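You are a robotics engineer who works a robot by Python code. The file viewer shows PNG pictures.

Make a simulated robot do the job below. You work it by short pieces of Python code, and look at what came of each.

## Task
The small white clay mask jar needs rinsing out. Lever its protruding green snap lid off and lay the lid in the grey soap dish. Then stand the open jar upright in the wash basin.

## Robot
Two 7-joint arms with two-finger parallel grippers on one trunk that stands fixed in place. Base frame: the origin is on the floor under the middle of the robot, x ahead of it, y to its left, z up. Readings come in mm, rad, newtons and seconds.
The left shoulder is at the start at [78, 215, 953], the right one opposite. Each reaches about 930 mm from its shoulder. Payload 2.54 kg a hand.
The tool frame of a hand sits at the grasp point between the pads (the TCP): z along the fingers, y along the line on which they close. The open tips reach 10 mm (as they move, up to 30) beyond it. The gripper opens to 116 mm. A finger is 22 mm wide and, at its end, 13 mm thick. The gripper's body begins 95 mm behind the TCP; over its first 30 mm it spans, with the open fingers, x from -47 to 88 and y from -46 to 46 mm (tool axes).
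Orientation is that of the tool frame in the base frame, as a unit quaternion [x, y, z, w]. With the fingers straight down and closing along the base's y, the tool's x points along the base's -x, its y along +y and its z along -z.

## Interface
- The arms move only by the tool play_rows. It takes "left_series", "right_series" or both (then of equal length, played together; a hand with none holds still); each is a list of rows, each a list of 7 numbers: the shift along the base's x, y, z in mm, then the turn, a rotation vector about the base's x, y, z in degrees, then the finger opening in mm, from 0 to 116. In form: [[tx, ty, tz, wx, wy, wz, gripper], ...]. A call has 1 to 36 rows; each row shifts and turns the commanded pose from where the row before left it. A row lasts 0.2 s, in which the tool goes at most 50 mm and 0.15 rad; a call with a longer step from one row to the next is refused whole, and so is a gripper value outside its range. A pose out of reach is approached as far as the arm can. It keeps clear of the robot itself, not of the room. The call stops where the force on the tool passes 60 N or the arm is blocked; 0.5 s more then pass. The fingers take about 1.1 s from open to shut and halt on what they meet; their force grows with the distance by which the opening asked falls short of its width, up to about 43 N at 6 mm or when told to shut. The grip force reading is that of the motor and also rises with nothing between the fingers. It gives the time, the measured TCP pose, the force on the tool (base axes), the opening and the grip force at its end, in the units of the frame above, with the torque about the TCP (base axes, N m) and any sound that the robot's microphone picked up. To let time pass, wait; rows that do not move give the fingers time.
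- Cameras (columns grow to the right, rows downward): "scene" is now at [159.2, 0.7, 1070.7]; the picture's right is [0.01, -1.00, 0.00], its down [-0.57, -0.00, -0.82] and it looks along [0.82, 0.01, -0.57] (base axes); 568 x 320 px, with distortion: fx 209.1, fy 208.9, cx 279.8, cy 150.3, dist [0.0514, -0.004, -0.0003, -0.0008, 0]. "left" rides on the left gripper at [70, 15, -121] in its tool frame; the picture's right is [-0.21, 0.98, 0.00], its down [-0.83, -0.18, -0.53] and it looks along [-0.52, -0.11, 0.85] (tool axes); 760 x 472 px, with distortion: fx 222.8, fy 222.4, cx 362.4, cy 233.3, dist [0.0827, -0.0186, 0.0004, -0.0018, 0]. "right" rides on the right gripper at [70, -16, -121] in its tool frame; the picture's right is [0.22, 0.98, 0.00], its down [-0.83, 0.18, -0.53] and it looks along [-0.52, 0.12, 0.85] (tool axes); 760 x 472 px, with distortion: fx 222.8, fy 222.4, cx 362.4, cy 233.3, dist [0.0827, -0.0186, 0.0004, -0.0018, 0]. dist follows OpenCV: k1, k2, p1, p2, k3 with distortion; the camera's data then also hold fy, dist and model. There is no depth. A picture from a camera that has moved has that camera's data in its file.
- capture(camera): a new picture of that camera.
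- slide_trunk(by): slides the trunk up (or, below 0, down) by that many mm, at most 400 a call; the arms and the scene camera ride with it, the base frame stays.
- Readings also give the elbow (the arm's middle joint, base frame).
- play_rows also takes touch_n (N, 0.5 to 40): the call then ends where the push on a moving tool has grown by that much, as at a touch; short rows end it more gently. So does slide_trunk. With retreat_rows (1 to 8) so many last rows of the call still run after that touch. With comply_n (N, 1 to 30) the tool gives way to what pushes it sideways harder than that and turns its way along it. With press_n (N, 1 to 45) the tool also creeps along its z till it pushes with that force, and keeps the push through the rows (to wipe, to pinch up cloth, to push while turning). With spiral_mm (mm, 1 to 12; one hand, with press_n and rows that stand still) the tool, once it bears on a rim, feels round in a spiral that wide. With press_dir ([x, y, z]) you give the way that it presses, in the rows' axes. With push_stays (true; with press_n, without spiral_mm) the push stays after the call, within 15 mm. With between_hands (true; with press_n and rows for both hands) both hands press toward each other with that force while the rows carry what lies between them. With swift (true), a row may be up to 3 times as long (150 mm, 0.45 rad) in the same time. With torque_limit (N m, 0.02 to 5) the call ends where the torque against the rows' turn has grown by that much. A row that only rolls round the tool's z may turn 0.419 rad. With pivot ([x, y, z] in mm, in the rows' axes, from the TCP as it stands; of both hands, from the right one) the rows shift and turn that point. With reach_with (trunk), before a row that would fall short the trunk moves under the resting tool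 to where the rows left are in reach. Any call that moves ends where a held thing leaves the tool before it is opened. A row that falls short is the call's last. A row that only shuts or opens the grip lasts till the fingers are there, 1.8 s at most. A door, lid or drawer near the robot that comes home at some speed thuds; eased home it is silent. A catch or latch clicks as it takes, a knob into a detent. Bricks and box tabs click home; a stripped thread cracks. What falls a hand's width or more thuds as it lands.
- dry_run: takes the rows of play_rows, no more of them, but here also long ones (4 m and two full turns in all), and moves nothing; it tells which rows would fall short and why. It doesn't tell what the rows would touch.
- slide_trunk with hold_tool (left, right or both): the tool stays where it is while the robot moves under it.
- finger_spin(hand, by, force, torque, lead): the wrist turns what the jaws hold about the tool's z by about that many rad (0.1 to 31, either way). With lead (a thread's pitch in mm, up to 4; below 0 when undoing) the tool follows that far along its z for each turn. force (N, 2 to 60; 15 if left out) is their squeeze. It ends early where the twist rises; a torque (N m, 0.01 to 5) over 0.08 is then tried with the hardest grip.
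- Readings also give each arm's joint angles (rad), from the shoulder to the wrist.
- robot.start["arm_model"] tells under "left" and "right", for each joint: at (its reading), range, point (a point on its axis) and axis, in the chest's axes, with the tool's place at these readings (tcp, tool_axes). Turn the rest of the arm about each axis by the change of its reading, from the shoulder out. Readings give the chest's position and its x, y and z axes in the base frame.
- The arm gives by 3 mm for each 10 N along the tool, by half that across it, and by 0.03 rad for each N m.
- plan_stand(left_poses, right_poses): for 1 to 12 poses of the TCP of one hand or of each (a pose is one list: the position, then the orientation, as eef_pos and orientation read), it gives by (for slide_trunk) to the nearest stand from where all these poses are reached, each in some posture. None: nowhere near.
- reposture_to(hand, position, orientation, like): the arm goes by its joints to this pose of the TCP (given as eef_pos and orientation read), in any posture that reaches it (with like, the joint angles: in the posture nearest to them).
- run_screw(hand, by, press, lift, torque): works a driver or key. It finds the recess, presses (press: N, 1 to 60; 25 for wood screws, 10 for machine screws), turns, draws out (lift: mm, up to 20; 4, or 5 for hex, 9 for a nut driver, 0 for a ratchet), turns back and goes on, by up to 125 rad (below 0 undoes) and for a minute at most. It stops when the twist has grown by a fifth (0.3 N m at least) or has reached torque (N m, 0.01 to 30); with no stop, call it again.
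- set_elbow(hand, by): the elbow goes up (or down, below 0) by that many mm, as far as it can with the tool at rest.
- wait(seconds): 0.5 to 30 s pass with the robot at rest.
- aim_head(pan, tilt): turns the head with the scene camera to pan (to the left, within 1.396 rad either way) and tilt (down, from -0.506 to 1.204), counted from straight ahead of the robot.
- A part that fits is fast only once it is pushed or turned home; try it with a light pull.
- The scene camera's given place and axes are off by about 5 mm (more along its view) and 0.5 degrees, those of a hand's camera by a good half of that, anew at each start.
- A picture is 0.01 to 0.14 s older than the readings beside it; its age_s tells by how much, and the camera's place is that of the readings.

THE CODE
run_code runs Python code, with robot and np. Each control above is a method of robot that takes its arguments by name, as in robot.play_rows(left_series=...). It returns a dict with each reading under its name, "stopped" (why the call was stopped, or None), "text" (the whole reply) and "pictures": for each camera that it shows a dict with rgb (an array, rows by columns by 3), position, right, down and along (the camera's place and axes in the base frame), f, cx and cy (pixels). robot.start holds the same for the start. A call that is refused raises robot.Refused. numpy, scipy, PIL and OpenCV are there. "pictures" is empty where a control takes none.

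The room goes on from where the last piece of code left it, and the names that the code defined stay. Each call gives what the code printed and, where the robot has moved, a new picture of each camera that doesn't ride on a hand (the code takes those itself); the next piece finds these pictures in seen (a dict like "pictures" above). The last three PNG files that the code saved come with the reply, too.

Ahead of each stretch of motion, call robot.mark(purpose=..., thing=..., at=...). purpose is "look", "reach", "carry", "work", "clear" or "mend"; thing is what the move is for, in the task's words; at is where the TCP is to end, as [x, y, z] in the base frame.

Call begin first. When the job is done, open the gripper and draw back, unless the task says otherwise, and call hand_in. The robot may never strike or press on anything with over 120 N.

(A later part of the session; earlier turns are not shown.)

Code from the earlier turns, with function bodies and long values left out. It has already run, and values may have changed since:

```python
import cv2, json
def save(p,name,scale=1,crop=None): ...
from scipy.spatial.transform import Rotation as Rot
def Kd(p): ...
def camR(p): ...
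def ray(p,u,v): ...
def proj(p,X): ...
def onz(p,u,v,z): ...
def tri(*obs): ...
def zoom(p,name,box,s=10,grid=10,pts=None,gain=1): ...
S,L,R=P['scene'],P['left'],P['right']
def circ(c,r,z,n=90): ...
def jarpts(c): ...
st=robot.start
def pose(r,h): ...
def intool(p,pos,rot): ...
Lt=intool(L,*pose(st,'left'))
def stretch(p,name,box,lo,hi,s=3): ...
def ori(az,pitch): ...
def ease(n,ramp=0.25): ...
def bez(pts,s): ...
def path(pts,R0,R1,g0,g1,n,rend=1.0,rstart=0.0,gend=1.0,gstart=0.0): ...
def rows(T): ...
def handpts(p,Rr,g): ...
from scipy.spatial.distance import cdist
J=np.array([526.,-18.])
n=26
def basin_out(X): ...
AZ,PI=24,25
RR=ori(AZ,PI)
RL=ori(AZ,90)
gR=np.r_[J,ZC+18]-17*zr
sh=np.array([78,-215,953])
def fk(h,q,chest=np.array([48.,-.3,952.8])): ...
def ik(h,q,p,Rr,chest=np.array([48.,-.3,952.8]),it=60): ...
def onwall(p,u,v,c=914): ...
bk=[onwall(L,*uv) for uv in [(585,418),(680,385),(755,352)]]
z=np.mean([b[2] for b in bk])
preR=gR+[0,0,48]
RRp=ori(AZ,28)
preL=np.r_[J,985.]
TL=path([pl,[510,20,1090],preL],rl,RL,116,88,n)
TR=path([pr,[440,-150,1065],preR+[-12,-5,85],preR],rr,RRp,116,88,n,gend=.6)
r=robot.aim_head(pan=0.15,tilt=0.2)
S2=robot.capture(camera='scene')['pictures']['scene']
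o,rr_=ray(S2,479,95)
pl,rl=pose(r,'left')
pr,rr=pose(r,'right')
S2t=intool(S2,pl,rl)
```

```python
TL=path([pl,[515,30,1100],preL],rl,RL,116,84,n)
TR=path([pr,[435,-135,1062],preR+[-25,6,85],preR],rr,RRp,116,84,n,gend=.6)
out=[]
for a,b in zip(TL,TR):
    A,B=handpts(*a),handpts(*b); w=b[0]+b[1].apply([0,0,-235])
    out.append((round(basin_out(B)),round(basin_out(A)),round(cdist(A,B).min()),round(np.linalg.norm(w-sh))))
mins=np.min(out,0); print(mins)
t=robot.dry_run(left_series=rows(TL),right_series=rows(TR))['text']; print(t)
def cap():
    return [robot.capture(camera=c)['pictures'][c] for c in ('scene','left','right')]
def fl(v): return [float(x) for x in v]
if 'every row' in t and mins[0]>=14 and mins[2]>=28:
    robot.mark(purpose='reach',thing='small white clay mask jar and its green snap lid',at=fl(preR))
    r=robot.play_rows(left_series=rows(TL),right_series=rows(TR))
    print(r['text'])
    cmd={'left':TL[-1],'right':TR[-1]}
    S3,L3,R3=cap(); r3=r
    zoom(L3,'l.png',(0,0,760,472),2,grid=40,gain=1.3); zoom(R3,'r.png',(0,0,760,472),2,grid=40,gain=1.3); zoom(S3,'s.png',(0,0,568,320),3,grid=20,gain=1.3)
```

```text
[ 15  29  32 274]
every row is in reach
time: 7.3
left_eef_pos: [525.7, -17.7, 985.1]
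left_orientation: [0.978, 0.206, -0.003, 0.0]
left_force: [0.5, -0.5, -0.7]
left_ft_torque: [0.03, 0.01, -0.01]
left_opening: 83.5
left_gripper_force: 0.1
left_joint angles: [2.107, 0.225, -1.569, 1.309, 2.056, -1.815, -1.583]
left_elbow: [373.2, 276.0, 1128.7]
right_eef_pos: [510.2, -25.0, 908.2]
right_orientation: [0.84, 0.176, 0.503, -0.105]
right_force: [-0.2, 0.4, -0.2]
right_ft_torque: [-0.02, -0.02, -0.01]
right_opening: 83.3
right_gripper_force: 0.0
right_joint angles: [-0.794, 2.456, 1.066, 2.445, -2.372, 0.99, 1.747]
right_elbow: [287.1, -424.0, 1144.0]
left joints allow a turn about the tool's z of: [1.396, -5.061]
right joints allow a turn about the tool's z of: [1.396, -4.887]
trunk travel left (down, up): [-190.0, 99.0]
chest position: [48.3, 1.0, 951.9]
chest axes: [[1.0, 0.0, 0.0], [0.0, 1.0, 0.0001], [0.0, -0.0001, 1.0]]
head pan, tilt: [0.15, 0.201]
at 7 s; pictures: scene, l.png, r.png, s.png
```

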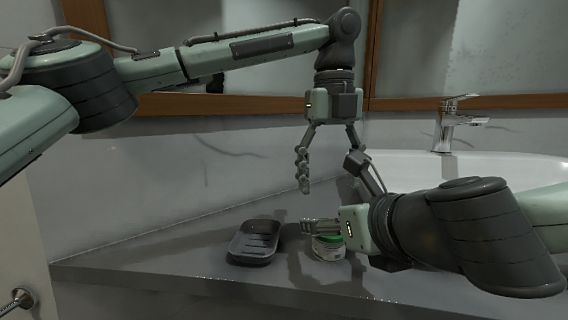

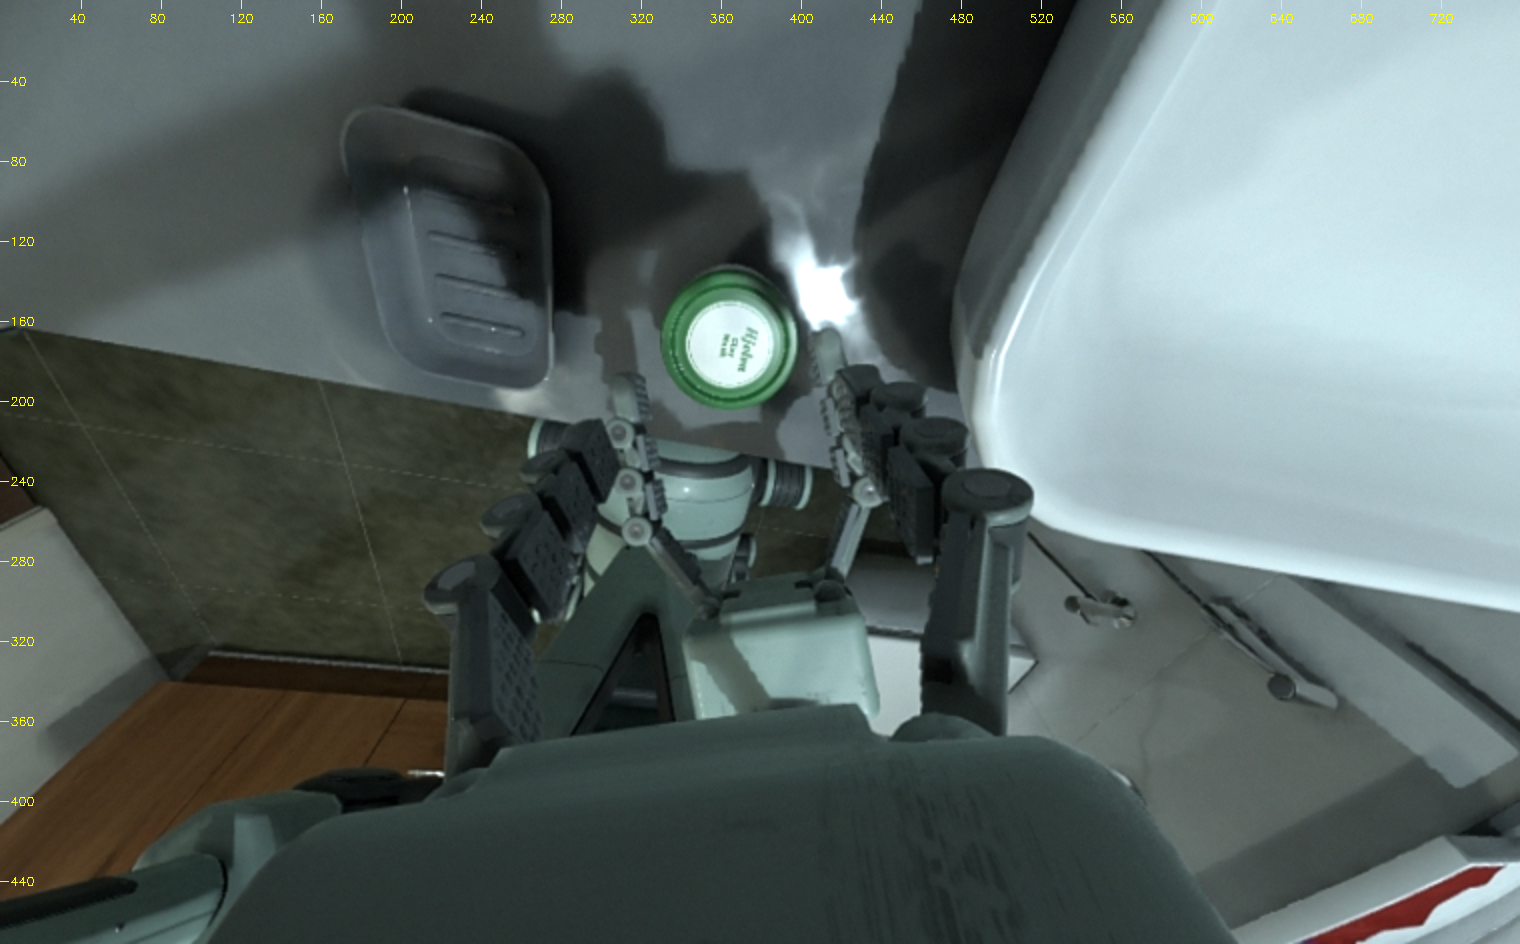

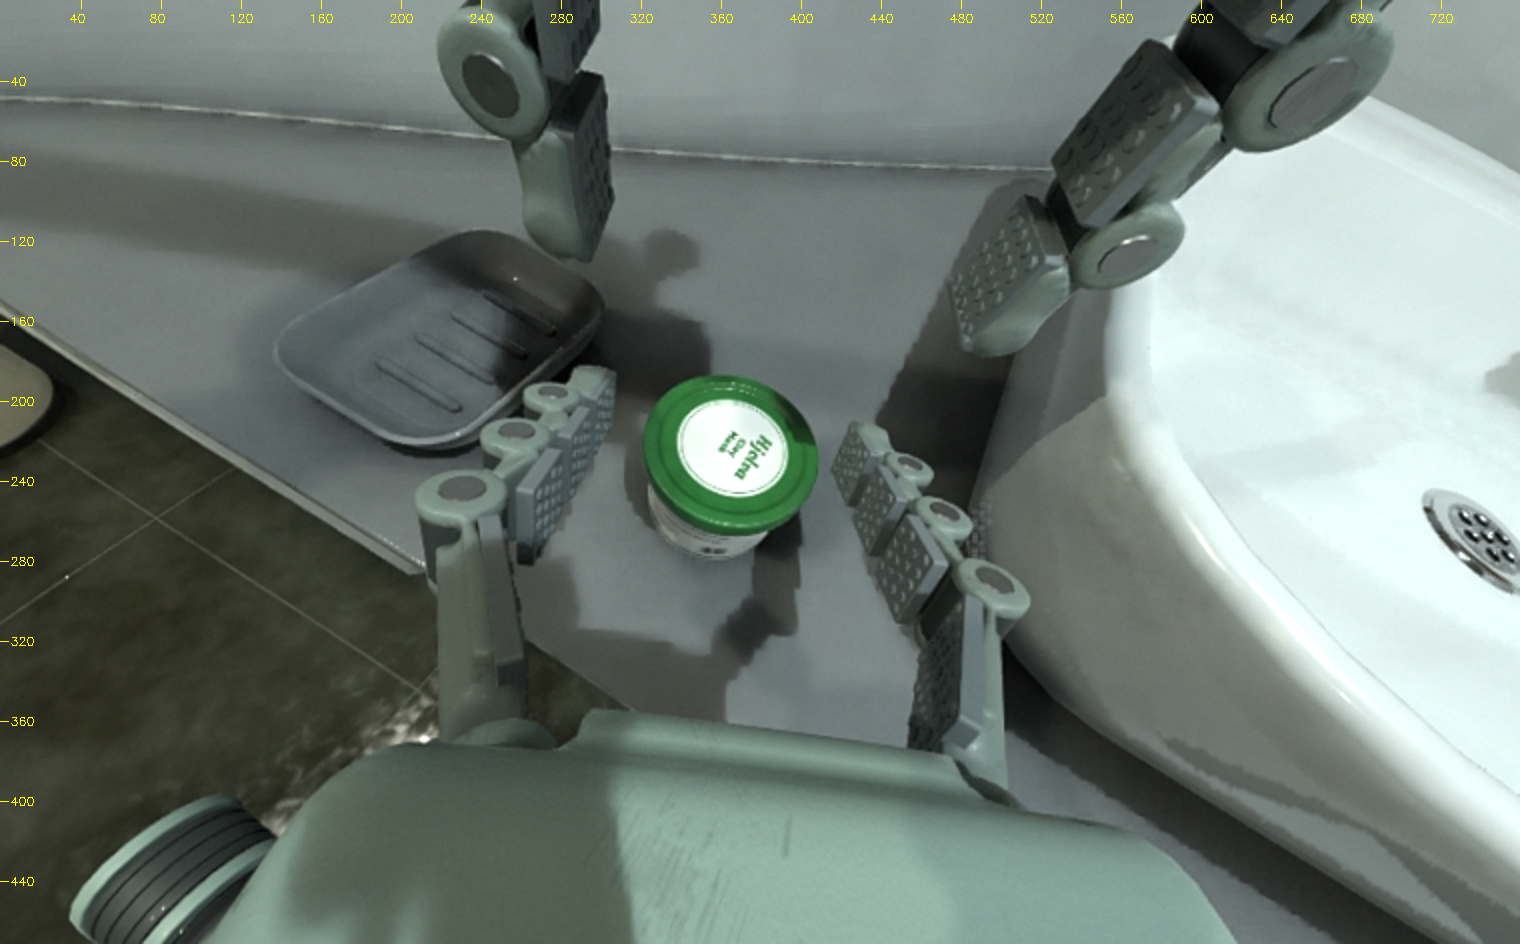

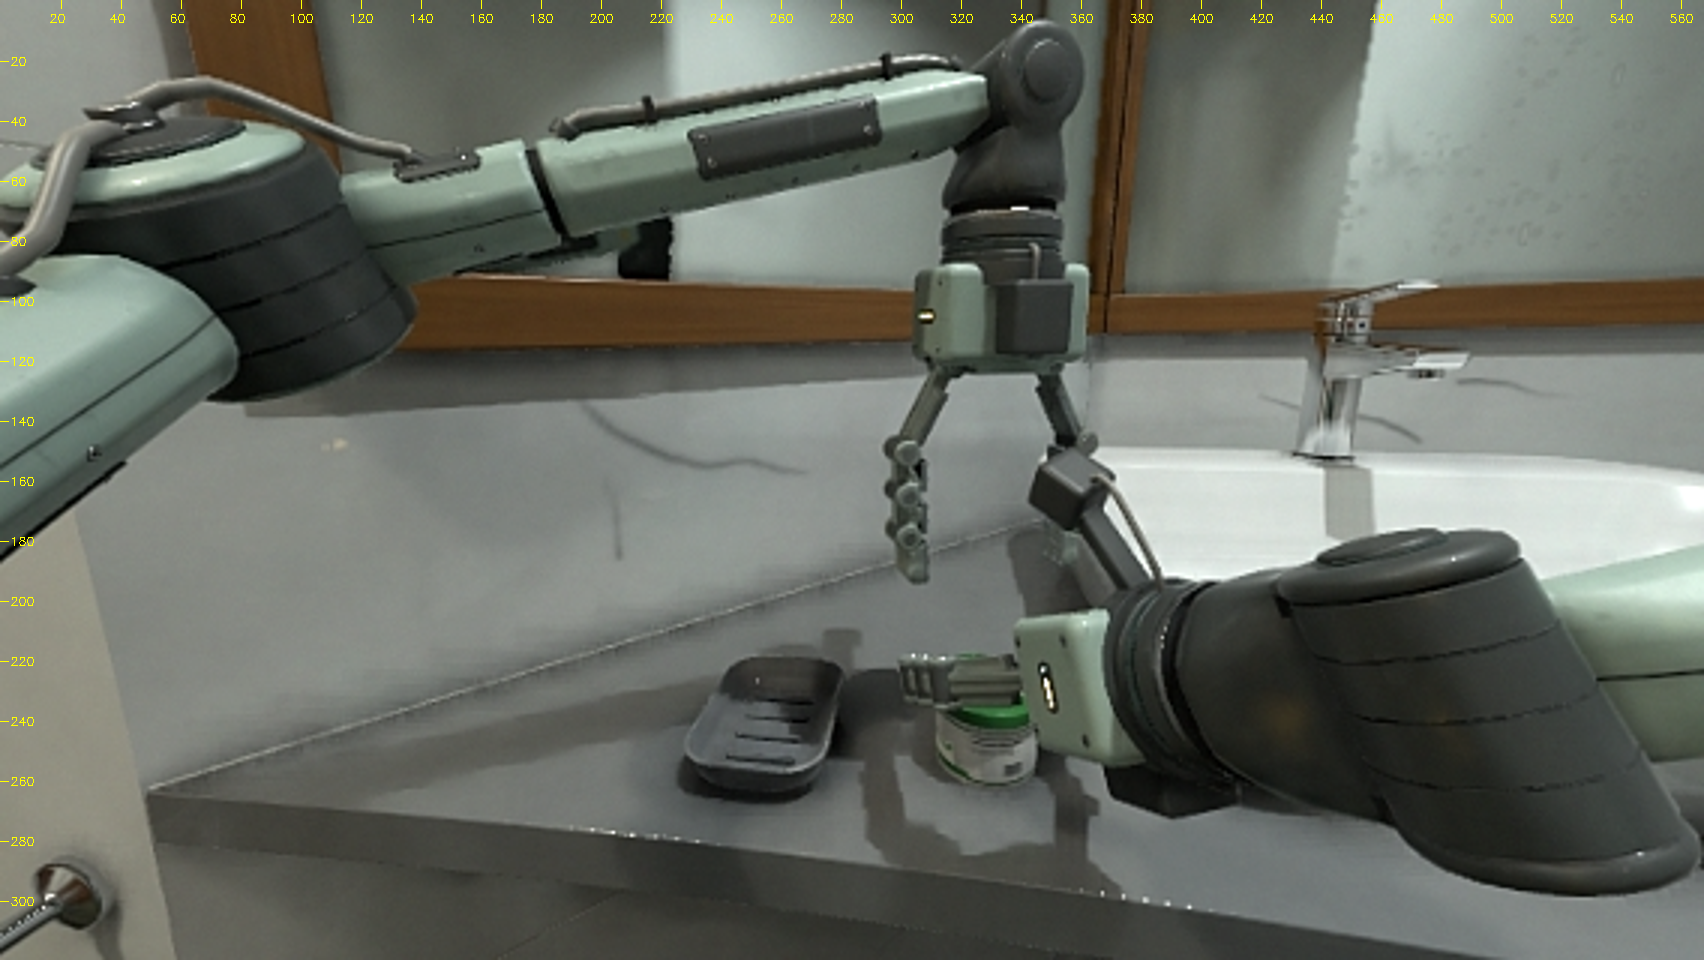

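```python
zoom(L3,'l.png',(190,80,450,280),6,grid=10,gain=1.4)
zoom(R3,'r.png',(200,130,520,310),5,grid=10,gain=1.3)
zoom(R3,'s.png',(310,180,420,290),10,grid=10,gain=1.2)
```

```text
at 7 s; pictures: l.png, r.png, s.png
```

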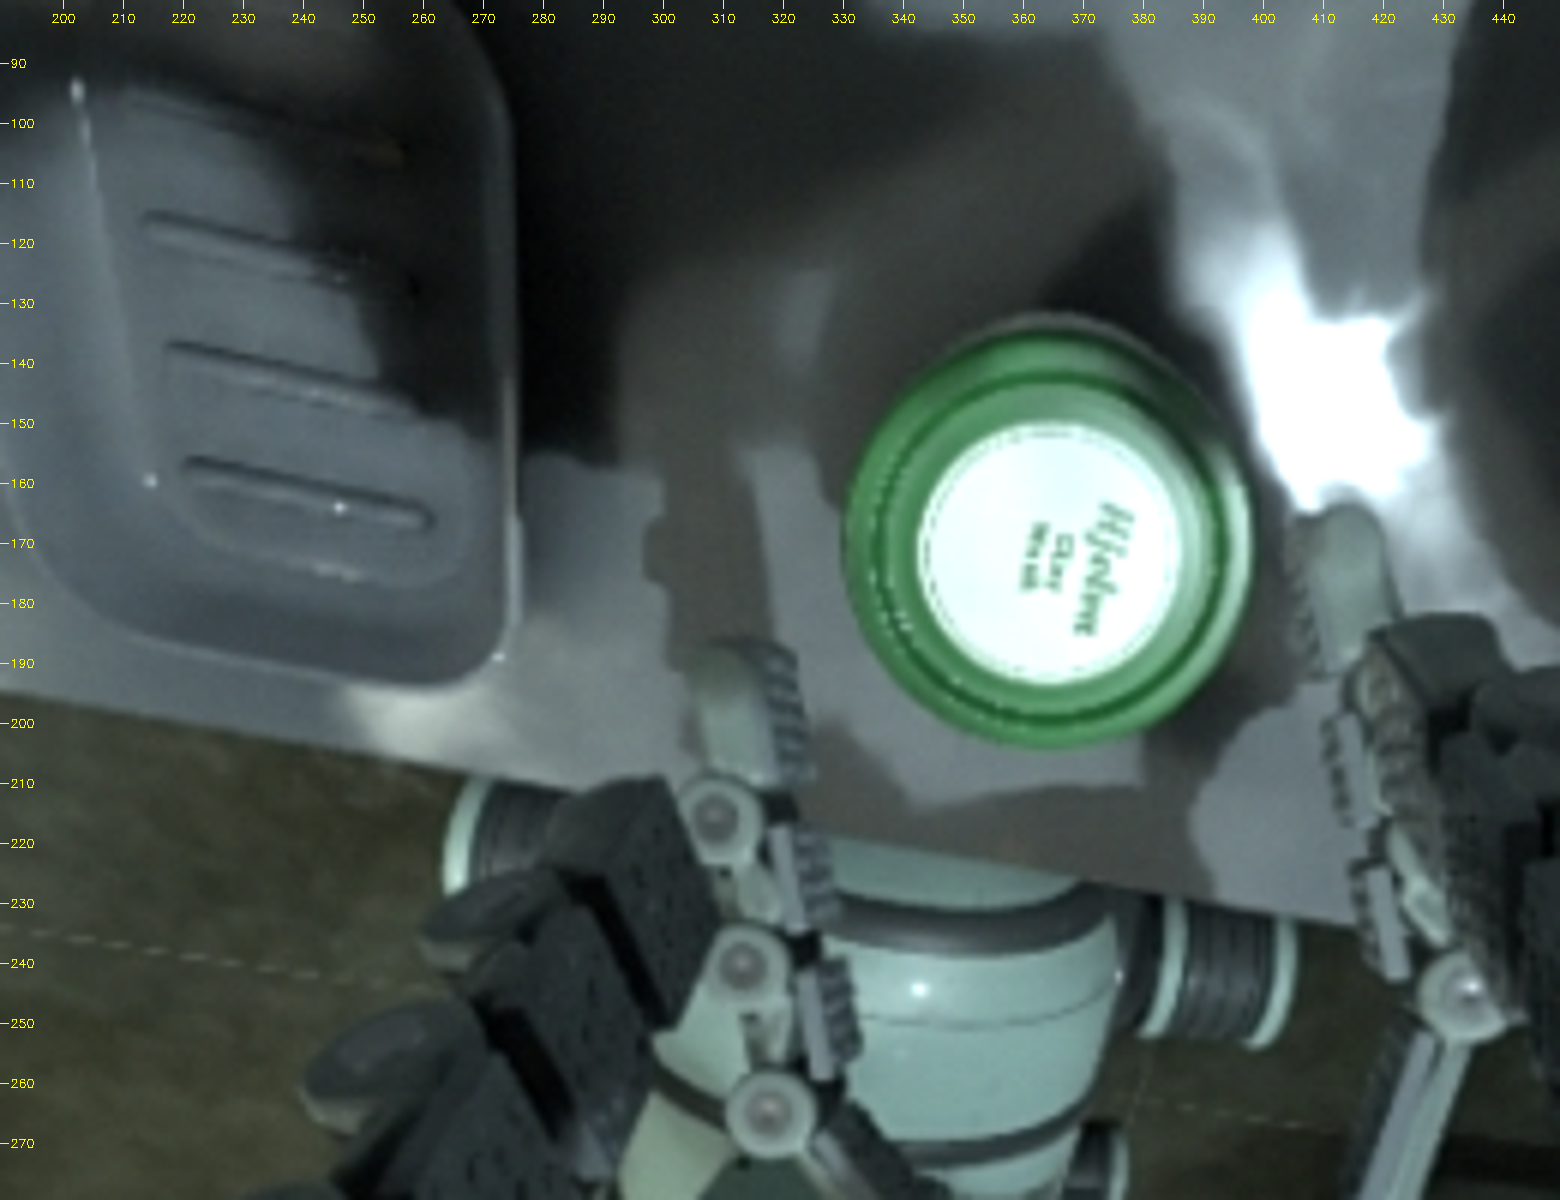

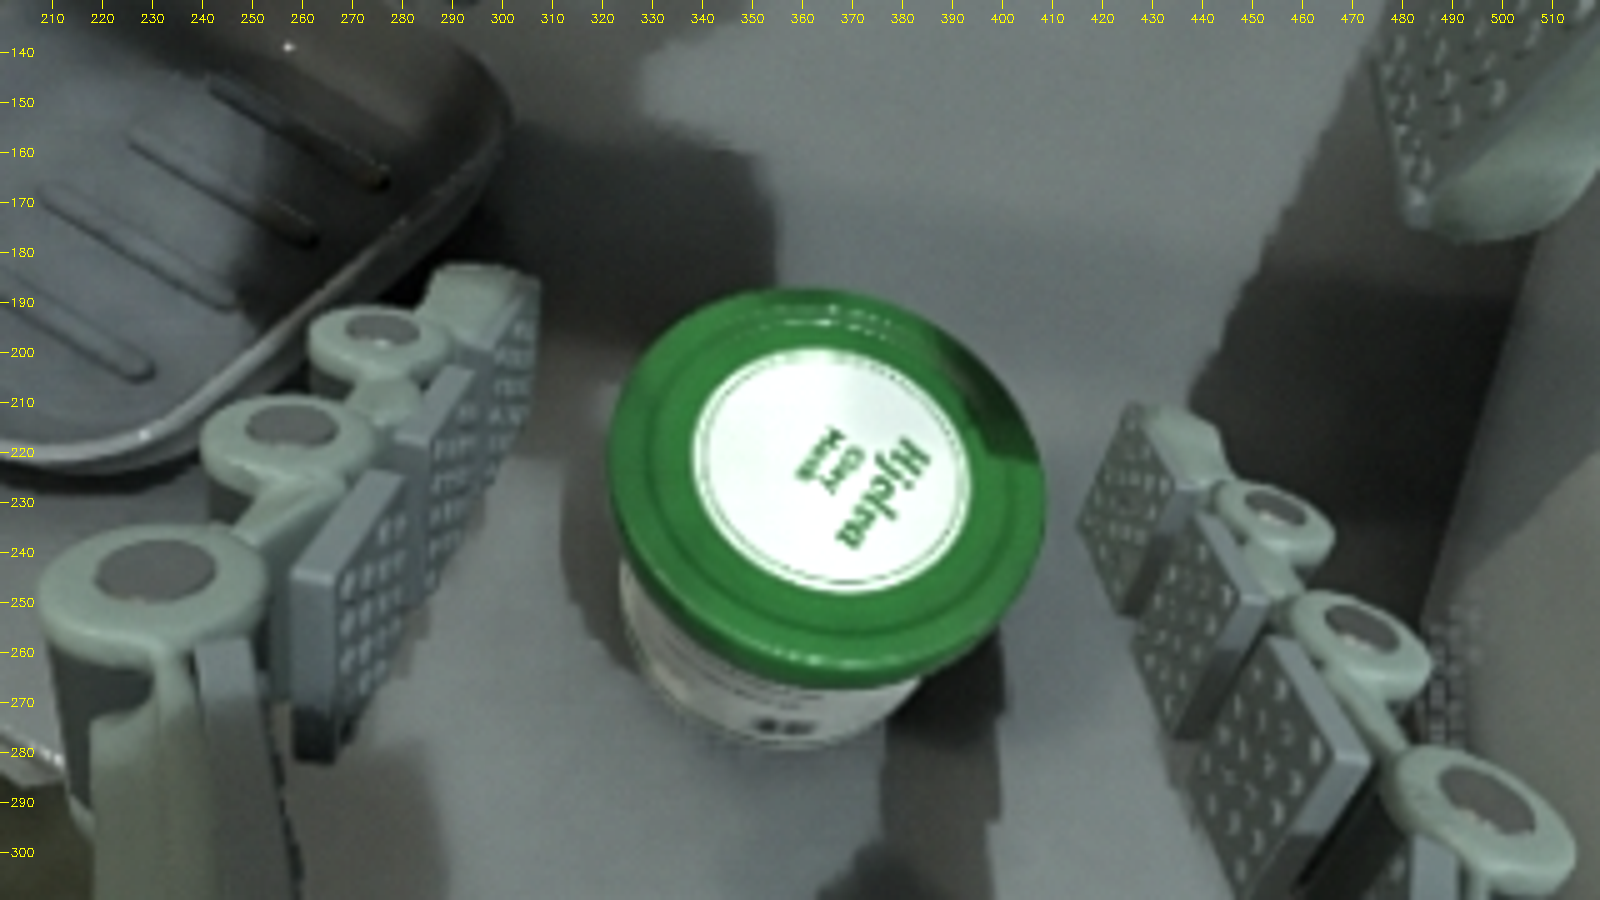

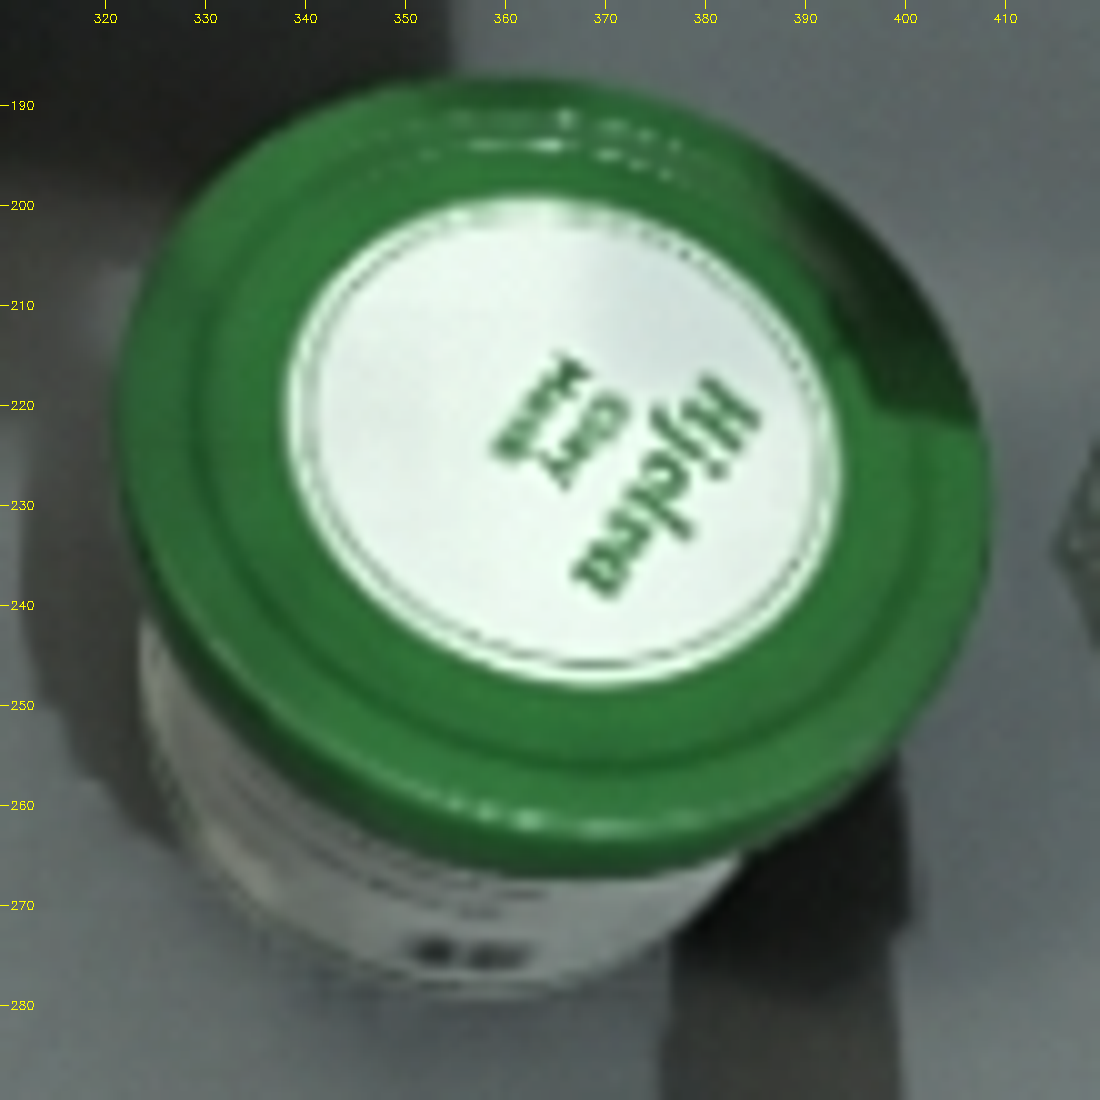

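```python
from scipy.optimize import least_squares
def label_contour(p,uv):
    a=p['rgb'].astype(np.float32); g=(a[...,0]+a[...,2])/2
    from scipy.ndimage import map_coordinates as mc
    out=[]
    gr=a[...,1]/(g+1)
    for t in np.linspace(0,2*np.pi,24,endpoint=False):
        rr_=np.arange(0,45,.1); xs=uv[0]+rr_*np.cos(t); ys=uv[1]+rr_*np.sin(t)
        v=mc(g,[ys,xs],order=1); k=np.argmax(mc(gr,[ys,xs],order=1)>1.75)
        hi=v[max(0,k-25):k].max(); lo=v[k:k+15].min(); th=(hi+lo)/2
        j=k
        while v[j]<th: j-=1
        out.append((xs[j],ys[j]))
    return np.array(out)
views={'S':(S,'scene'),'S2':(S2,'scene'),'L':(L,'left'),'R':(R,'right'),'L3':(L3,'left'),'R3':(R3,'right'),'S3':(S3,'scene')}
LC={k:label_contour(views[k][0],uv) for k,uv in dict(S=(292.5,120.8),S2=(328.5,227.7),L=(298.4,245.2),L3=(364.5,171.7),R3=(366,223.6)).items()}
def corr(p,d):
    M=camR(p); q=dict(p); q['position']=p['position']+M@d[:3]
    M2=M@Rot.from_rotvec(np.radians(d[3:])).as_matrix()
    q['right'],q['down'],q['along']=M2.T; return q
HP={'l0':pose(st,'left'),'r0':pose(st,'right'),'l3':pose(r3,'left'),'r3':pose(r3,'right')}
G={'l0':115.8,'r0':116.2,'l3':83.5,'r3':83.3}
FO=[('L','l0',-1,3,234,247.5),('L','l0',-1,2,209,277.5),('L','l0',-1,1,170,321),('L','l0',1,3,490.5,198),('L','l0',1,2,521.5,221),('L','l0',1,1,570.5,258.5),
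('R','r0',-1,3,233.5,199),('R','r0',-1,2,203,221.5),('R','r0',-1,1,152.5,259.5),('R','r0',1,3,489.5,249),('R','r0',1,2,515.5,279),('R','r0',1,1,554.5,323),
('S2','l0',-1,3,262,90),('S2','l0',-1,2,262,64),('S2','l0',-1,1,262,37),('S2','l0',1,3,134,91),('S2','l0',1,1,125.5,43),
('S2','r0',1,3,508.5,124),('S2','r0',1,2,513.5,98),('S2','r0',1,1,518.5,71),
('R3','r3',-1,3,276,195.5),('R3','r3',-1,2,257.8,214.8),('R3','r3',-1,1,230.7,243.7),('R3','r3',1,3,454.6,231),('R3','r3',1,2,471.8,255.2),('R3','r3',1,1,497,289.7),
('L3','r3',-1,3,308.8,215.6),('L3','r3',-1,2,313.3,240),('L3','r3',-1,1,317.7,265),('L3','r3',1,1,433.5,244.6),
('R3','l3',-1,-3,245,42),('R3','l3',1,-3,564,127),('R3','l3',1,-2,656,46),
('S3','l3',-1,-3,302.5,178.7),('S3','l3',-1,-2,302.5,164.3),('S3','l3',-1,-1,302.5,149.7)]
WO={'ribFR':[('S',238.3,132.2),('L',362.5,234.8),('R',515.5,262.3),('L3',257,104),('R3',277,166.3)],
'ribFL':[('S',218.7,132.2),('L',383.3,231.5),('R',537.5,265),('L3',209.5,95.5),('R3',240.5,145)],
'rib2L':[('S',213.5,142.2),('L',379.6,213.6),('R',551,248.6),('L3',216.5,138.5),('R3',207.5,167.5)],
'ribNL':[('L',378.3,204.5),('R',560,239.6),('L3',219.7,157.8),('R3',188,180.5)],
'ribNR':[('L',355.7,209),('R',535.7,236),('L3',261.5,166.3),('R3',230,204.7)],
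'drain':[('S2',473,203.5),('R',256.5,295.5),('R3',743,270)],
'corner':[('S',0,171.5),('S2',49.5,263.5),('L',588,125)]}
W0=np.array([tri(*[(views[k][0],u,v) for k,u,v in o])[0] for o in WO.values()])
EDGE=[('S',200,170.3),('S',300,170.3),('L',299,190),('L',326.5,184),('R',333,156.5),('R',460,186.5),('S2',217,278.3),('S2',380,299.7)]
ci={'scene':0,'left':1,'right':2}
def unpack(x):
    D=x[:18].reshape(3,6); V={k:corr(p,D[ci[c]]) for k,(p,c) in views.items()}
    return D,V,x[18:22],x[22:28],x[28:].reshape(-1,3)
def res(x):
    D,V,lid,F,W=unpack(x)
    e=[(D/np.array([[5,5,7,.5,.5,.5],[2.5,2.5,3.5,.3,.3,.3],[2.5,2.5,3.5,.3,.3,.3]])).ravel()]
    for k,C in LC.items():
        X=np.array([onz(V[k],u,v,lid[2]) for u,v in C[::2]]); d=X[:,:2]-lid[:2]
        Y=np.c_[lid[:2]+d/np.linalg.norm(d,axis=1)[:,None]*lid[3],X[:,2]]
        e.append(((proj(V[k],Y)-C[::2])/.9).ravel())
    for k,h,sy,j,u,v in FO:
        Xt=[F[0]*np.sign(j),sy*(G[h]/2+F[1]+(3-abs(j))*F[5]),(F[2] if h[1]=='0' else F[3])-(3-abs(j))*F[4]]
        e.append((proj(V[k],HP[h][0]+HP[h][1].apply(Xt))[0]-(u,v))/(.7 if k[0].lower()==h[0] else (3 if k=='R3' else 1.2)))
    for Xw,o in zip(W,WO.values()):
        for k,u,v in o: e.append((proj(V[k],Xw)[0]-(u,v))/.8)
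    return np.concatenate(e)
x0=np.r_[np.zeros(18),526,-18,886,22,12,11,-18,-5,23,.5,W0.ravel()]
sol=least_squares(res,x0,loss='soft_l1')
D,V,lid,F,W=unpack(sol.x)
np.set_printoptions(precision=2)
print(np.sqrt(np.mean(sol.fun**2)));print(D);print('lid',lid,'F',F);print(dict(zip(WO,W)))
for z in (830,834,838): print(z,[round(onz(V[k],u,v,z)[0],1) for k,u,v in EDGE+[('L3',200,196),('L3',400,231),('R3',100,213)]])
```

```text
Traceback (most recent call last):
  File "code16", line 17, in <module>
    LC={k:label_contour(views[k][0],uv) for k,uv in dict(S=(292.5,120.8),S2=(328.5,227.7),L=(298.4,245.2),L3=(364.5,171.7),R3=(366,223.6)).items()}
          ~~~~~~~~~~~~~^^^^^^^^^^^^^^^^
  File "code16", line 11, in label_contour
    hi=v[max(0,k-25):k].max(); lo=v[k:k+15].min(); th=(hi+lo)/2
ValueError: zero-size array to reduction operation maximum which has no identity
at 7 s; pictures: none, as the robot has not moved
```

```python
def label_contour(p,uv,rad):
    s=8; x0,y0=int(uv[0]-rad*1.3),int(uv[1]-rad*1.3); w=int(rad*2.6)+1
    a=p['rgb'][y0:y0+w,x0:x0+w].astype(np.float32); g=(a[...,0]+a[...,2])/2
    g=cv2.resize(g,None,fx=s,fy=s,interpolation=cv2.INTER_CUBIC)
    hi=np.percentile(g,90); m=(g>(hi*0.68)).astype(np.uint8)
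    cs,_=cv2.findContours(m,cv2.RETR_EXTERNAL,cv2.CHAIN_APPROX_NONE)
    c=max(cs,key=cv2.contourArea); (cx,cy),(A,B),an=cv2.fitEllipse(c)
    t=np.linspace(0,2*np.pi,24,endpoint=False); an=np.radians(an)
    X=cx+A/2*np.cos(t)*np.cos(an)-B/2*np.sin(t)*np.sin(an); Y=cy+A/2*np.cos(t)*np.sin(an)+B/2*np.sin(t)*np.cos(an)
    out=np.c_[(X+.5)/s-.5+x0,(Y+.5)/s-.5+y0]; print(out.mean(0),A/s,B/s); return out
LC={k:label_contour(views[k][0],uv[:2],uv[2]) for k,uv in dict(S=(292.5,120.8,11),S2=(328.5,227.7,12),L=(298.4,245.2,12),L3=(364.5,171.7,22),R3=(366,223.6,28)).items()}
def corr(p,d):
    M=camR(p); q=dict(p); q['position']=p['position']+M@d[:3]
    M2=M@Rot.from_rotvec(np.radians(d[3:])).as_matrix()
    q['right'],q['down'],q['along']=M2.T; return q
HP={'l0':pose(st,'left'),'r0':pose(st,'right'),'l3':pose(r3,'left'),'r3':pose(r3,'right')}
G={'l0':115.8,'r0':116.2,'l3':83.5,'r3':83.3}
FO=[('L','l0',-1,3,234,247.5),('L','l0',-1,2,209,277.5),('L','l0',-1,1,170,321),('L','l0',1,3,490.5,198),('L','l0',1,2,521.5,221),('L','l0',1,1,570.5,258.5),
('R','r0',-1,3,233.5,199),('R','r0',-1,2,203,221.5),('R','r0',-1,1,152.5,259.5),('R','r0',1,3,489.5,249),('R','r0',1,2,515.5,279),('R','r0',1,1,554.5,323),
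('S2','l0',-1,3,262,90),('S2','l0',-1,2,262,64),('S2','l0',-1,1,262,37),('S2','l0',1,3,134,91),('S2','l0',1,1,125.5,43),
('S2','r0',1,3,508.5,124),('S2','r0',1,2,513.5,98),('S2','r0',1,1,518.5,71),
('R3','r3',-1,3,276,195.5),('R3','r3',-1,2,257.8,214.8),('R3','r3',-1,1,230.7,243.7),('R3','r3',1,3,454.6,231),('R3','r3',1,2,471.8,255.2),('R3','r3',1,1,497,289.7),
('L3','r3',-1,3,308.8,215.6),('L3','r3',-1,2,313.3,240),('L3','r3',-1,1,317.7,265),('L3','r3',1,1,433.5,244.6),
('R3','l3',-1,-3,245,42),('R3','l3',1,-3,564,127),('R3','l3',1,-2,656,46),
('S3','l3',-1,-3,302.5,178.7),('S3','l3',-1,-2,302.5,164.3),('S3','l3',-1,-1,302.5,149.7)]
WO={'ribFR':[('S',238.3,132.2),('L',362.5,234.8),('R',515.5,262.3),('L3',257,104),('R3',277,166.3)],
'ribFL':[('S',218.7,132.2),('L',383.3,231.5),('R',537.5,265),('L3',209.5,95.5),('R3',240.5,145)],
'rib2L':[('S',213.5,142.2),('L',379.6,213.6),('R',551,248.6),('L3',216.5,138.5),('R3',207.5,167.5)],
'ribNL':[('L',378.3,204.5),('R',560,239.6),('L3',219.7,157.8),('R3',188,180.5)],
'ribNR':[('L',355.7,209),('R',535.7,236),('L3',261.5,166.3),('R3',230,204.7)],
'drain':[('S2',473,203.5),('R',256.5,295.5),('R3',743,270)],
'corner':[('S',0,171.5),('S2',49.5,263.5),('L',588,125)]}
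W0=np.array([tri(*[(views[k][0],u,v) for k,u,v in o])[0] for o in WO.values()])
EDGE=[('S',200,170.3),('S',300,170.3),('L',299,190),('L',326.5,184),('R',333,156.5),('R',460,186.5),('S2',217,278.3),('S2',380,299.7)]
ci={'scene':0,'left':1,'right':2}
def unpack(x):
    D=x[:18].reshape(3,6); V={k:corr(p,D[ci[c]]) for k,(p,c) in views.items()}
    return D,V,x[18:22],x[22:28],x[28:].reshape(-1,3)
def res(x):
    D,V,lid,F,W=unpack(x)
    e=[(D/np.array([[5,5,7,.5,.5,.5],[2.5,2.5,3.5,.3,.3,.3],[2.5,2.5,3.5,.3,.3,.3]])).ravel()]
    for k,C in LC.items():
        X=np.array([onz(V[k],u,v,lid[2]) for u,v in C[::2]]); d=X[:,:2]-lid[:2]
        Y=np.c_[lid[:2]+d/np.linalg.norm(d,axis=1)[:,None]*lid[3],X[:,2]]
        e.append(((proj(V[k],Y)-C[::2])/.9).ravel())
    for k,h,sy,j,u,v in FO:
        Xt=[F[0]*np.sign(j),sy*(G[h]/2+F[1]+(3-abs(j))*F[5]),(F[2] if h[1]=='0' else F[3])-(3-abs(j))*F[4]]
        e.append((proj(V[k],HP[h][0]+HP[h][1].apply(Xt))[0]-(u,v))/(.7 if k[0].lower()==h[0] else (3 if k=='R3' else 1.2)))
    for Xw,o in zip(W,WO.values()):
        for k,u,v in o: e.append((proj(V[k],Xw)[0]-(u,v))/.8)
    return np.concatenate(e)
x0=np.r_[np.zeros(18),526,-18,886,22,12,11,-18,-5,23,.5,W0.ravel()]
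sol=least_squares(res,x0,loss='soft_l1')
D,V,lid,F,W=unpack(sol.x)
np.set_printoptions(precision=2)
print(np.sqrt(np.mean(sol.fun**2)));print(D);print('lid',lid,'F',F);print(dict(zip(WO,W)))
for z in (830,834,838): print(z,[round(float(onz(V[k],u,v,z)[0]),1) for k,u,v in EDGE+[('L3',200,196),('L3',400,231),('R3',100,213)]])
```

```text
[292.5 120.9] 9.643669128417969 21.844205856323242
[328.7 228. ] 12.368329048156738 23.922378540039062
[298.3 245.3] 17.862682342529297 23.737384796142578
[365.4 171.4] 42.715049743652344 45.994876861572266
[365.7 223.7] 46.607269287109375 56.07337188720703
1.6139974266518569
[[ 0.45  7.5  -2.72  0.42 -0.41  0.39]
 [ 1.25 -0.64 -0.03 -0.26 -0.22 -0.02]
 [-0.96 -0.73 -0.96 -0.05  0.01 -0.31]]
lid [529.33 -19.44 882.3   21.97] F [ 10.79  12.91 -13.97  -3.16  24.14   0.47]
{'ribFR': array([560.99,  98.43, 838.19]), 'ribFL': array([558.44, 141.37, 840.23]), 'rib2L': array([518.25, 142.45, 838.32]), 'ribNL': array([497.35, 142.82, 837.98]), 'ribNR': array([498.18,  97.8 , 838.51]), 'drain': array([ 746.87, -393.82,  860.25]), 'corner': array([443.25, 480.52, 827.45])}
830 [438.6, 437.9, 441.7, 441.1, 438.8, 441.6, 442.0, 441.7, 439.3, 439.1, 439.0]
834 [433.7, 433.1, 440.4, 439.9, 437.8, 440.5, 437.9, 437.6, 441.6, 441.5, 438.9]
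838 [428.9, 428.3, 439.2, 438.6, 436.7, 439.5, 433.7, 433.4, 443.9, 443.8, 438.8]
at 7 s; pictures: none, as the robot has not moved
```

```python
f=sol.fun; i=18
np.set_printoptions(precision=1)
for k in LC: print(k,f[i:i+24].reshape(-1,2).mean(0),np.abs(f[i:i+24]).max().round(1)); i+=24
for o in FO: print(o,f[i:i+2]); i+=2
for nme,o in WO.items():
    for k,u,v in o: print(nme,k,f[i:i+2]); i+=2
for k,h in (('L','l0'),('L3','l3'),('R','r0'),('R3','r3')):
    q=intool(views[k][0],*HP[h]); print(k,q['position'],q['along']*100,q['right']*100)
print('raw',tri((L3,365.4,171.8),(R3,365.7,223.3)),tri((L3,365.4,171.8),(L,298.3,245.5)))
```

```text
S [ 0.  -0.2] 0.6
S2 [0.1 0.1] 0.6
L [-0. -0.] 0.4
L3 [-0.1 -0.1] 1.4
R3 [-0.  0.] 0.2
('L', 'l0', -1, 3, 234, 247.5) [ 1.3 -0.6]
('L', 'l0', -1, 2, 209, 277.5) [-0.1 -0.9]
('L', 'l0', -1, 1, 170, 321) [-0.5  0.6]
('L', 'l0', 1, 3, 490.5, 198) [ 1.1 -0.1]
('L', 'l0', 1, 2, 521.5, 221) [-0.   0.4]
('L', 'l0', 1, 1, 570.5, 258.5) [-0.5 -0.2]
('R', 'r0', -1, 3, 233.5, 199) [-6.3  0.7]
('R', 'r0', -1, 2, 203, 221.5) [-7.5  1.8]
('R', 'r0', -1, 1, 152.5, 259.5) [-7.3  0.3]
('R', 'r0', 1, 3, 489.5, 249) [-7.9  0.2]
('R', 'r0', 1, 2, 515.5, 279) [-10.3  -0.5]
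('R', 'r0', 1, 1, 554.5, 323) [-14.   -0.5]
('S2', 'l0', -1, 3, 262, 90) [0.2 0. ]
('S2', 'l0', -1, 2, 262, 64) [-0.1  0.2]
('S2', 'l0', -1, 1, 262, 37) [-0.3 -0.2]
('S2', 'l0', 1, 3, 134, 91) [0.3 0.6]
('S2', 'l0', 1, 1, 125.5, 43) [-0.  -0.1]
('S2', 'r0', 1, 3, 508.5, 124) [-0.8  0.5]
('S2', 'r0', 1, 2, 513.5, 98) [-0.7  0.9]
('S2', 'r0', 1, 1, 518.5, 71) [-0.2  0.9]
('R3', 'r3', -1, 3, 276, 195.5) [ 4.3 -0.5]
('R3', 'r3', -1, 2, 257.8, 214.8) [ 5.6 -0.4]
('R3', 'r3', -1, 1, 230.7, 243.7) [ 7.3 -0.7]
('R3', 'r3', 1, 3, 454.6, 231) [2.7 0.4]
('R3', 'r3', 1, 2, 471.8, 255.2) [2.6 0. ]
('R3', 'r3', 1, 1, 497, 289.7) [ 2.  -0.3]
('L3', 'r3', -1, 3, 308.8, 215.6) [ 0.8 -0.1]
('L3', 'r3', -1, 2, 313.3, 240) [1.  0.5]
('L3', 'r3', -1, 1, 317.7, 265) [1.2 0.3]
('L3', 'r3', 1, 1, 433.5, 244.6) [3.3 0.7]
('R3', 'l3', -1, -3, 245, 42) [ 1.1 -0.3]
('R3', 'l3', 1, -3, 564, 127) [0.4 0.3]
('R3', 'l3', 1, -2, 656, 46) [0.5 0. ]
('S3', 'l3', -1, -3, 302.5, 178.7) [ 0.4 -0.3]
('S3', 'l3', -1, -2, 302.5, 164.3) [ 0.3 -0. ]
('S3', 'l3', -1, -1, 302.5, 149.7) [0.2 0.1]
ribFR S [0.3 0. ]
ribFR L [0.4 0.7]
ribFR R [ 0.2 -0.8]
ribFR L3 [-0.3  0.1]
ribFR R3 [0.3 0.1]
ribFL S [ 0.1 -0.3]
ribFL L [-0.3 -0.4]
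ribFL R [0.4 0.4]
ribFL L3 [-0.3 -0. ]
ribFL R3 [0.3 0.5]
rib2L S [-0.1  0.2]
rib2L L [0.6 0. ]
rib2L R [0.6 0.2]
rib2L L3 [0.  0.3]
rib2L R3 [0.6 0. ]
ribNL L [ 0.1 -0.7]
ribNL R [-0.8  0. ]
ribNL L3 [-0.2  0.4]
ribNL R3 [ 0.1 -0.3]
ribNR L [-0.2  0. ]
ribNR R [ 0.3 -0.5]
ribNR L3 [-0.1 -0.1]
ribNR R3 [ 0.2 -0.1]
drain S2 [ 2.  -0.8]
drain R [0.4 0.4]
drain R3 [-0.3  0.1]
corner S [-0.1 -0.5]
corner S2 [-0.6  0.5]
corner L [-0.3  0.6]
L [  70.2   16.4 -120.8] [-52.2 -11.4  84.6] [-21.6  97.7  -0.2]
L3 [  70.6   14.8 -121. ] [-51.9 -11.4  84.8] [-21.5  97.7  -0. ]
R [  71.2  -14.2 -120.9] [-52.1  11.6  84.6] [21.5 97.7 -0.1]
R3 [  69.5  -17.6 -123.1] [-52.1  11.4  84.6] [21.5 97.7  0.1]
raw (array([529.9, -19.8, 879.8]), [0.5, 0.5]) (array([529.6, -19.5, 879.5]), [0.2, 0.2])
at 7 s; pictures: none, as the robot has not moved
```

```python
for c in ('right','right','left'):
    q=robot.capture(camera=c); print(q.keys()); print(q['text']); print(q['pictures'][c]['position'],q['pictures'][c]['along']*100)
print(R3['position'],L3['position'])
for h,m in (('left',(70,15.4,-121)),('right',(70,-15.5,-121))):
    print(h,'cmd',cmd[h][0],cmd[h][0]+cmd[h][1].apply(m),'read',pose(r3,h)[0]+pose(r3,h)[1].apply(m),np.degrees((pose(r3,h)[1]*cmd[h][1].inv()).as_rotvec()))
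    x,Rx,_,_=fk(h,r3[h+'_joint angles']); print(' fk',x,x+Rx.apply(m))
```

```text
dict_keys(['stopped', 'text', 'taken', 'pictures'])
taken
[ 433.8  -39.1 1027.6] [ 50.4   9.6 -85.9]
dict_keys(['stopped', 'text', 'taken', 'pictures'])
taken
[ 433.8  -39.1 1027.6] [ 50.4   9.6 -85.9]
dict_keys(['stopped', 'text', 'taken', 'pictures'])
taken
[ 597.    -2.6 1105.7] [-52.5 -10.6 -84.4]
[ 433.8  -39.1 1027.6] [ 597.    -2.6 1105.7]
left cmd [526. -18. 985.] [ 596.2   -3.6 1106. ] read [ 596.7   -3.4 1105.7] [-0.1  0.3 -0.2]
 fk [526.3 -17.8 985.3] [ 596.9   -3.8 1106.1]
right cmd [511.9 -24.3 907.2] [ 438.   -40.2 1025.8] read [ 436.5  -40.2 1027. ] [-0.1  0.2 -0.4]
 fk [510.  -24.5 908.3] [ 436.3  -40.  1027.1]
at 7 s; pictures: none, as the robot has not moved
```

```python
MOUNT={'left':(np.array([70,15.5,-121.]),camR(intool(L3,*pose(r3,'left')))),'right':(np.array([70,-15.5,-121.]),camR(intool(R,*pose(st,'right'))))}
Mr=MOUNT['right'][1]; Ml=Mr*np.array([[-1,1,1],[1,-1,-1],[-1,1,1]]); MOUNT['left']=(MOUNT['left'][0],Ml)
def handpose(p,h):
    Rh=Rot.from_matrix(camR(p)@MOUNT[h][1].T); return p['position']-Rh.apply(MOUNT[h][0]),Rh
HP={'l0':handpose(L,'left'),'r0':handpose(R,'right'),'l3':handpose(L3,'left'),'r3':handpose(R3,'right')}
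print({k:v[0] for k,v in HP.items()})
sol=least_squares(res,x0,loss='soft_l1')
D,V,lid,F,W=unpack(sol.x)
np.set_printoptions(precision=2)
print(np.sqrt(np.mean(sol.fun**2)));print(D);print('lid',lid,'F',F);print(dict(zip(WO,W)))
for z in (828,831,834): print(z,[round(float(onz(V[k],u,v,z)[0]),1) for k,u,v in EDGE+[('L3',200,196),('L3',400,231),('R3',100,213)]])
f=sol.fun;i=18+24*5
print([(o[0],o[2],o[3],f[i+2*j:i+2*j+2].round(1).tolist()) for j,o in enumerate(FO) if np.abs(f[i+2*j:i+2*j+2]).max()>1.5])
```

```text
{'l0': array([ 383.7,  136.9, 1106.9]), 'r0': array([ 415.4, -241.9, 1069.6]), 'l3': array([526.4, -16.9, 984.9]), 'r3': array([507.4, -23.6, 908.8])}
0.5726295632427465
[[-1.71  6.81 -3.03  0.3  -0.14  0.39]
 [ 2.91 -0.42  0.44 -0.21 -0.48  0.04]
 [-2.45 -0.6   0.53 -0.03  0.2  -0.26]]
lid [528.93 -19.21 882.09  21.84] F [ 10.7   12.1  -14.97  -2.01  23.81   0.57]
{'ribFR': array([561.03,  98.21, 837.67]), 'ribFL': array([558.66, 141.2 , 839.63]), 'rib2L': array([518.48, 142.3 , 837.78]), 'ribNL': array([497.66, 142.55, 837.56]), 'ribNR': array([498.28,  97.53, 838.3 ]), 'drain': array([ 745.97, -393.35,  859.87]), 'corner': array([443.9 , 479.55, 827.09])}
828 [440.9, 440.1, 442.0, 441.6, 439.8, 442.6, 443.8, 442.6, 438.5, 438.0, 439.8]
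831 [437.2, 436.5, 441.1, 440.6, 439.1, 441.8, 440.6, 439.5, 440.2, 439.7, 439.7]
834 [433.6, 432.9, 440.1, 439.7, 438.3, 441.0, 437.5, 436.4, 442.0, 441.4, 439.6]
[('L', -1, 3, [2.2, -0.6]), ('R', -1, 2, [-1.7, 0.5]), ('R3', -1, -3, [2.8, -0.3])]
at 7 s; pictures: none, as the robot has not moved
```

```python
J=lid[:2].copy()
def tipbox(hp,g,zt):
    q=[]
    for sy in(-1,1):
        for x in np.linspace(-11,11,8): q.append((x,sy*g/2,zt))
        for z in np.linspace(zt-20,zt,8): q+= [(11,sy*g/2,z),(-11,sy*g/2,z)]
    return hp[0]+hp[1].apply(np.array(q))
pts=np.vstack([circ(J,34.3,881),circ(J,34.3,874),circ(J,29,832),tipbox(HP['r3'],83.3,23),tipbox(HP['l3'],83.5,23)])
zoom(R3,'r.png',(250,90,520,290),6,grid=10,gain=1.3,pts=proj(V['R3'],pts))
zoom(L3,'l.png',(270,120,450,260),8,grid=10,gain=1.5,pts=proj(V['L3'],pts))
zoom(S2,'s.png',(300,210,360,270),16,gain=1.4,pts=proj(V['S2'],pts[:270]))
```

```text
at 7 s; pictures: r.png, l.png, s.png
```

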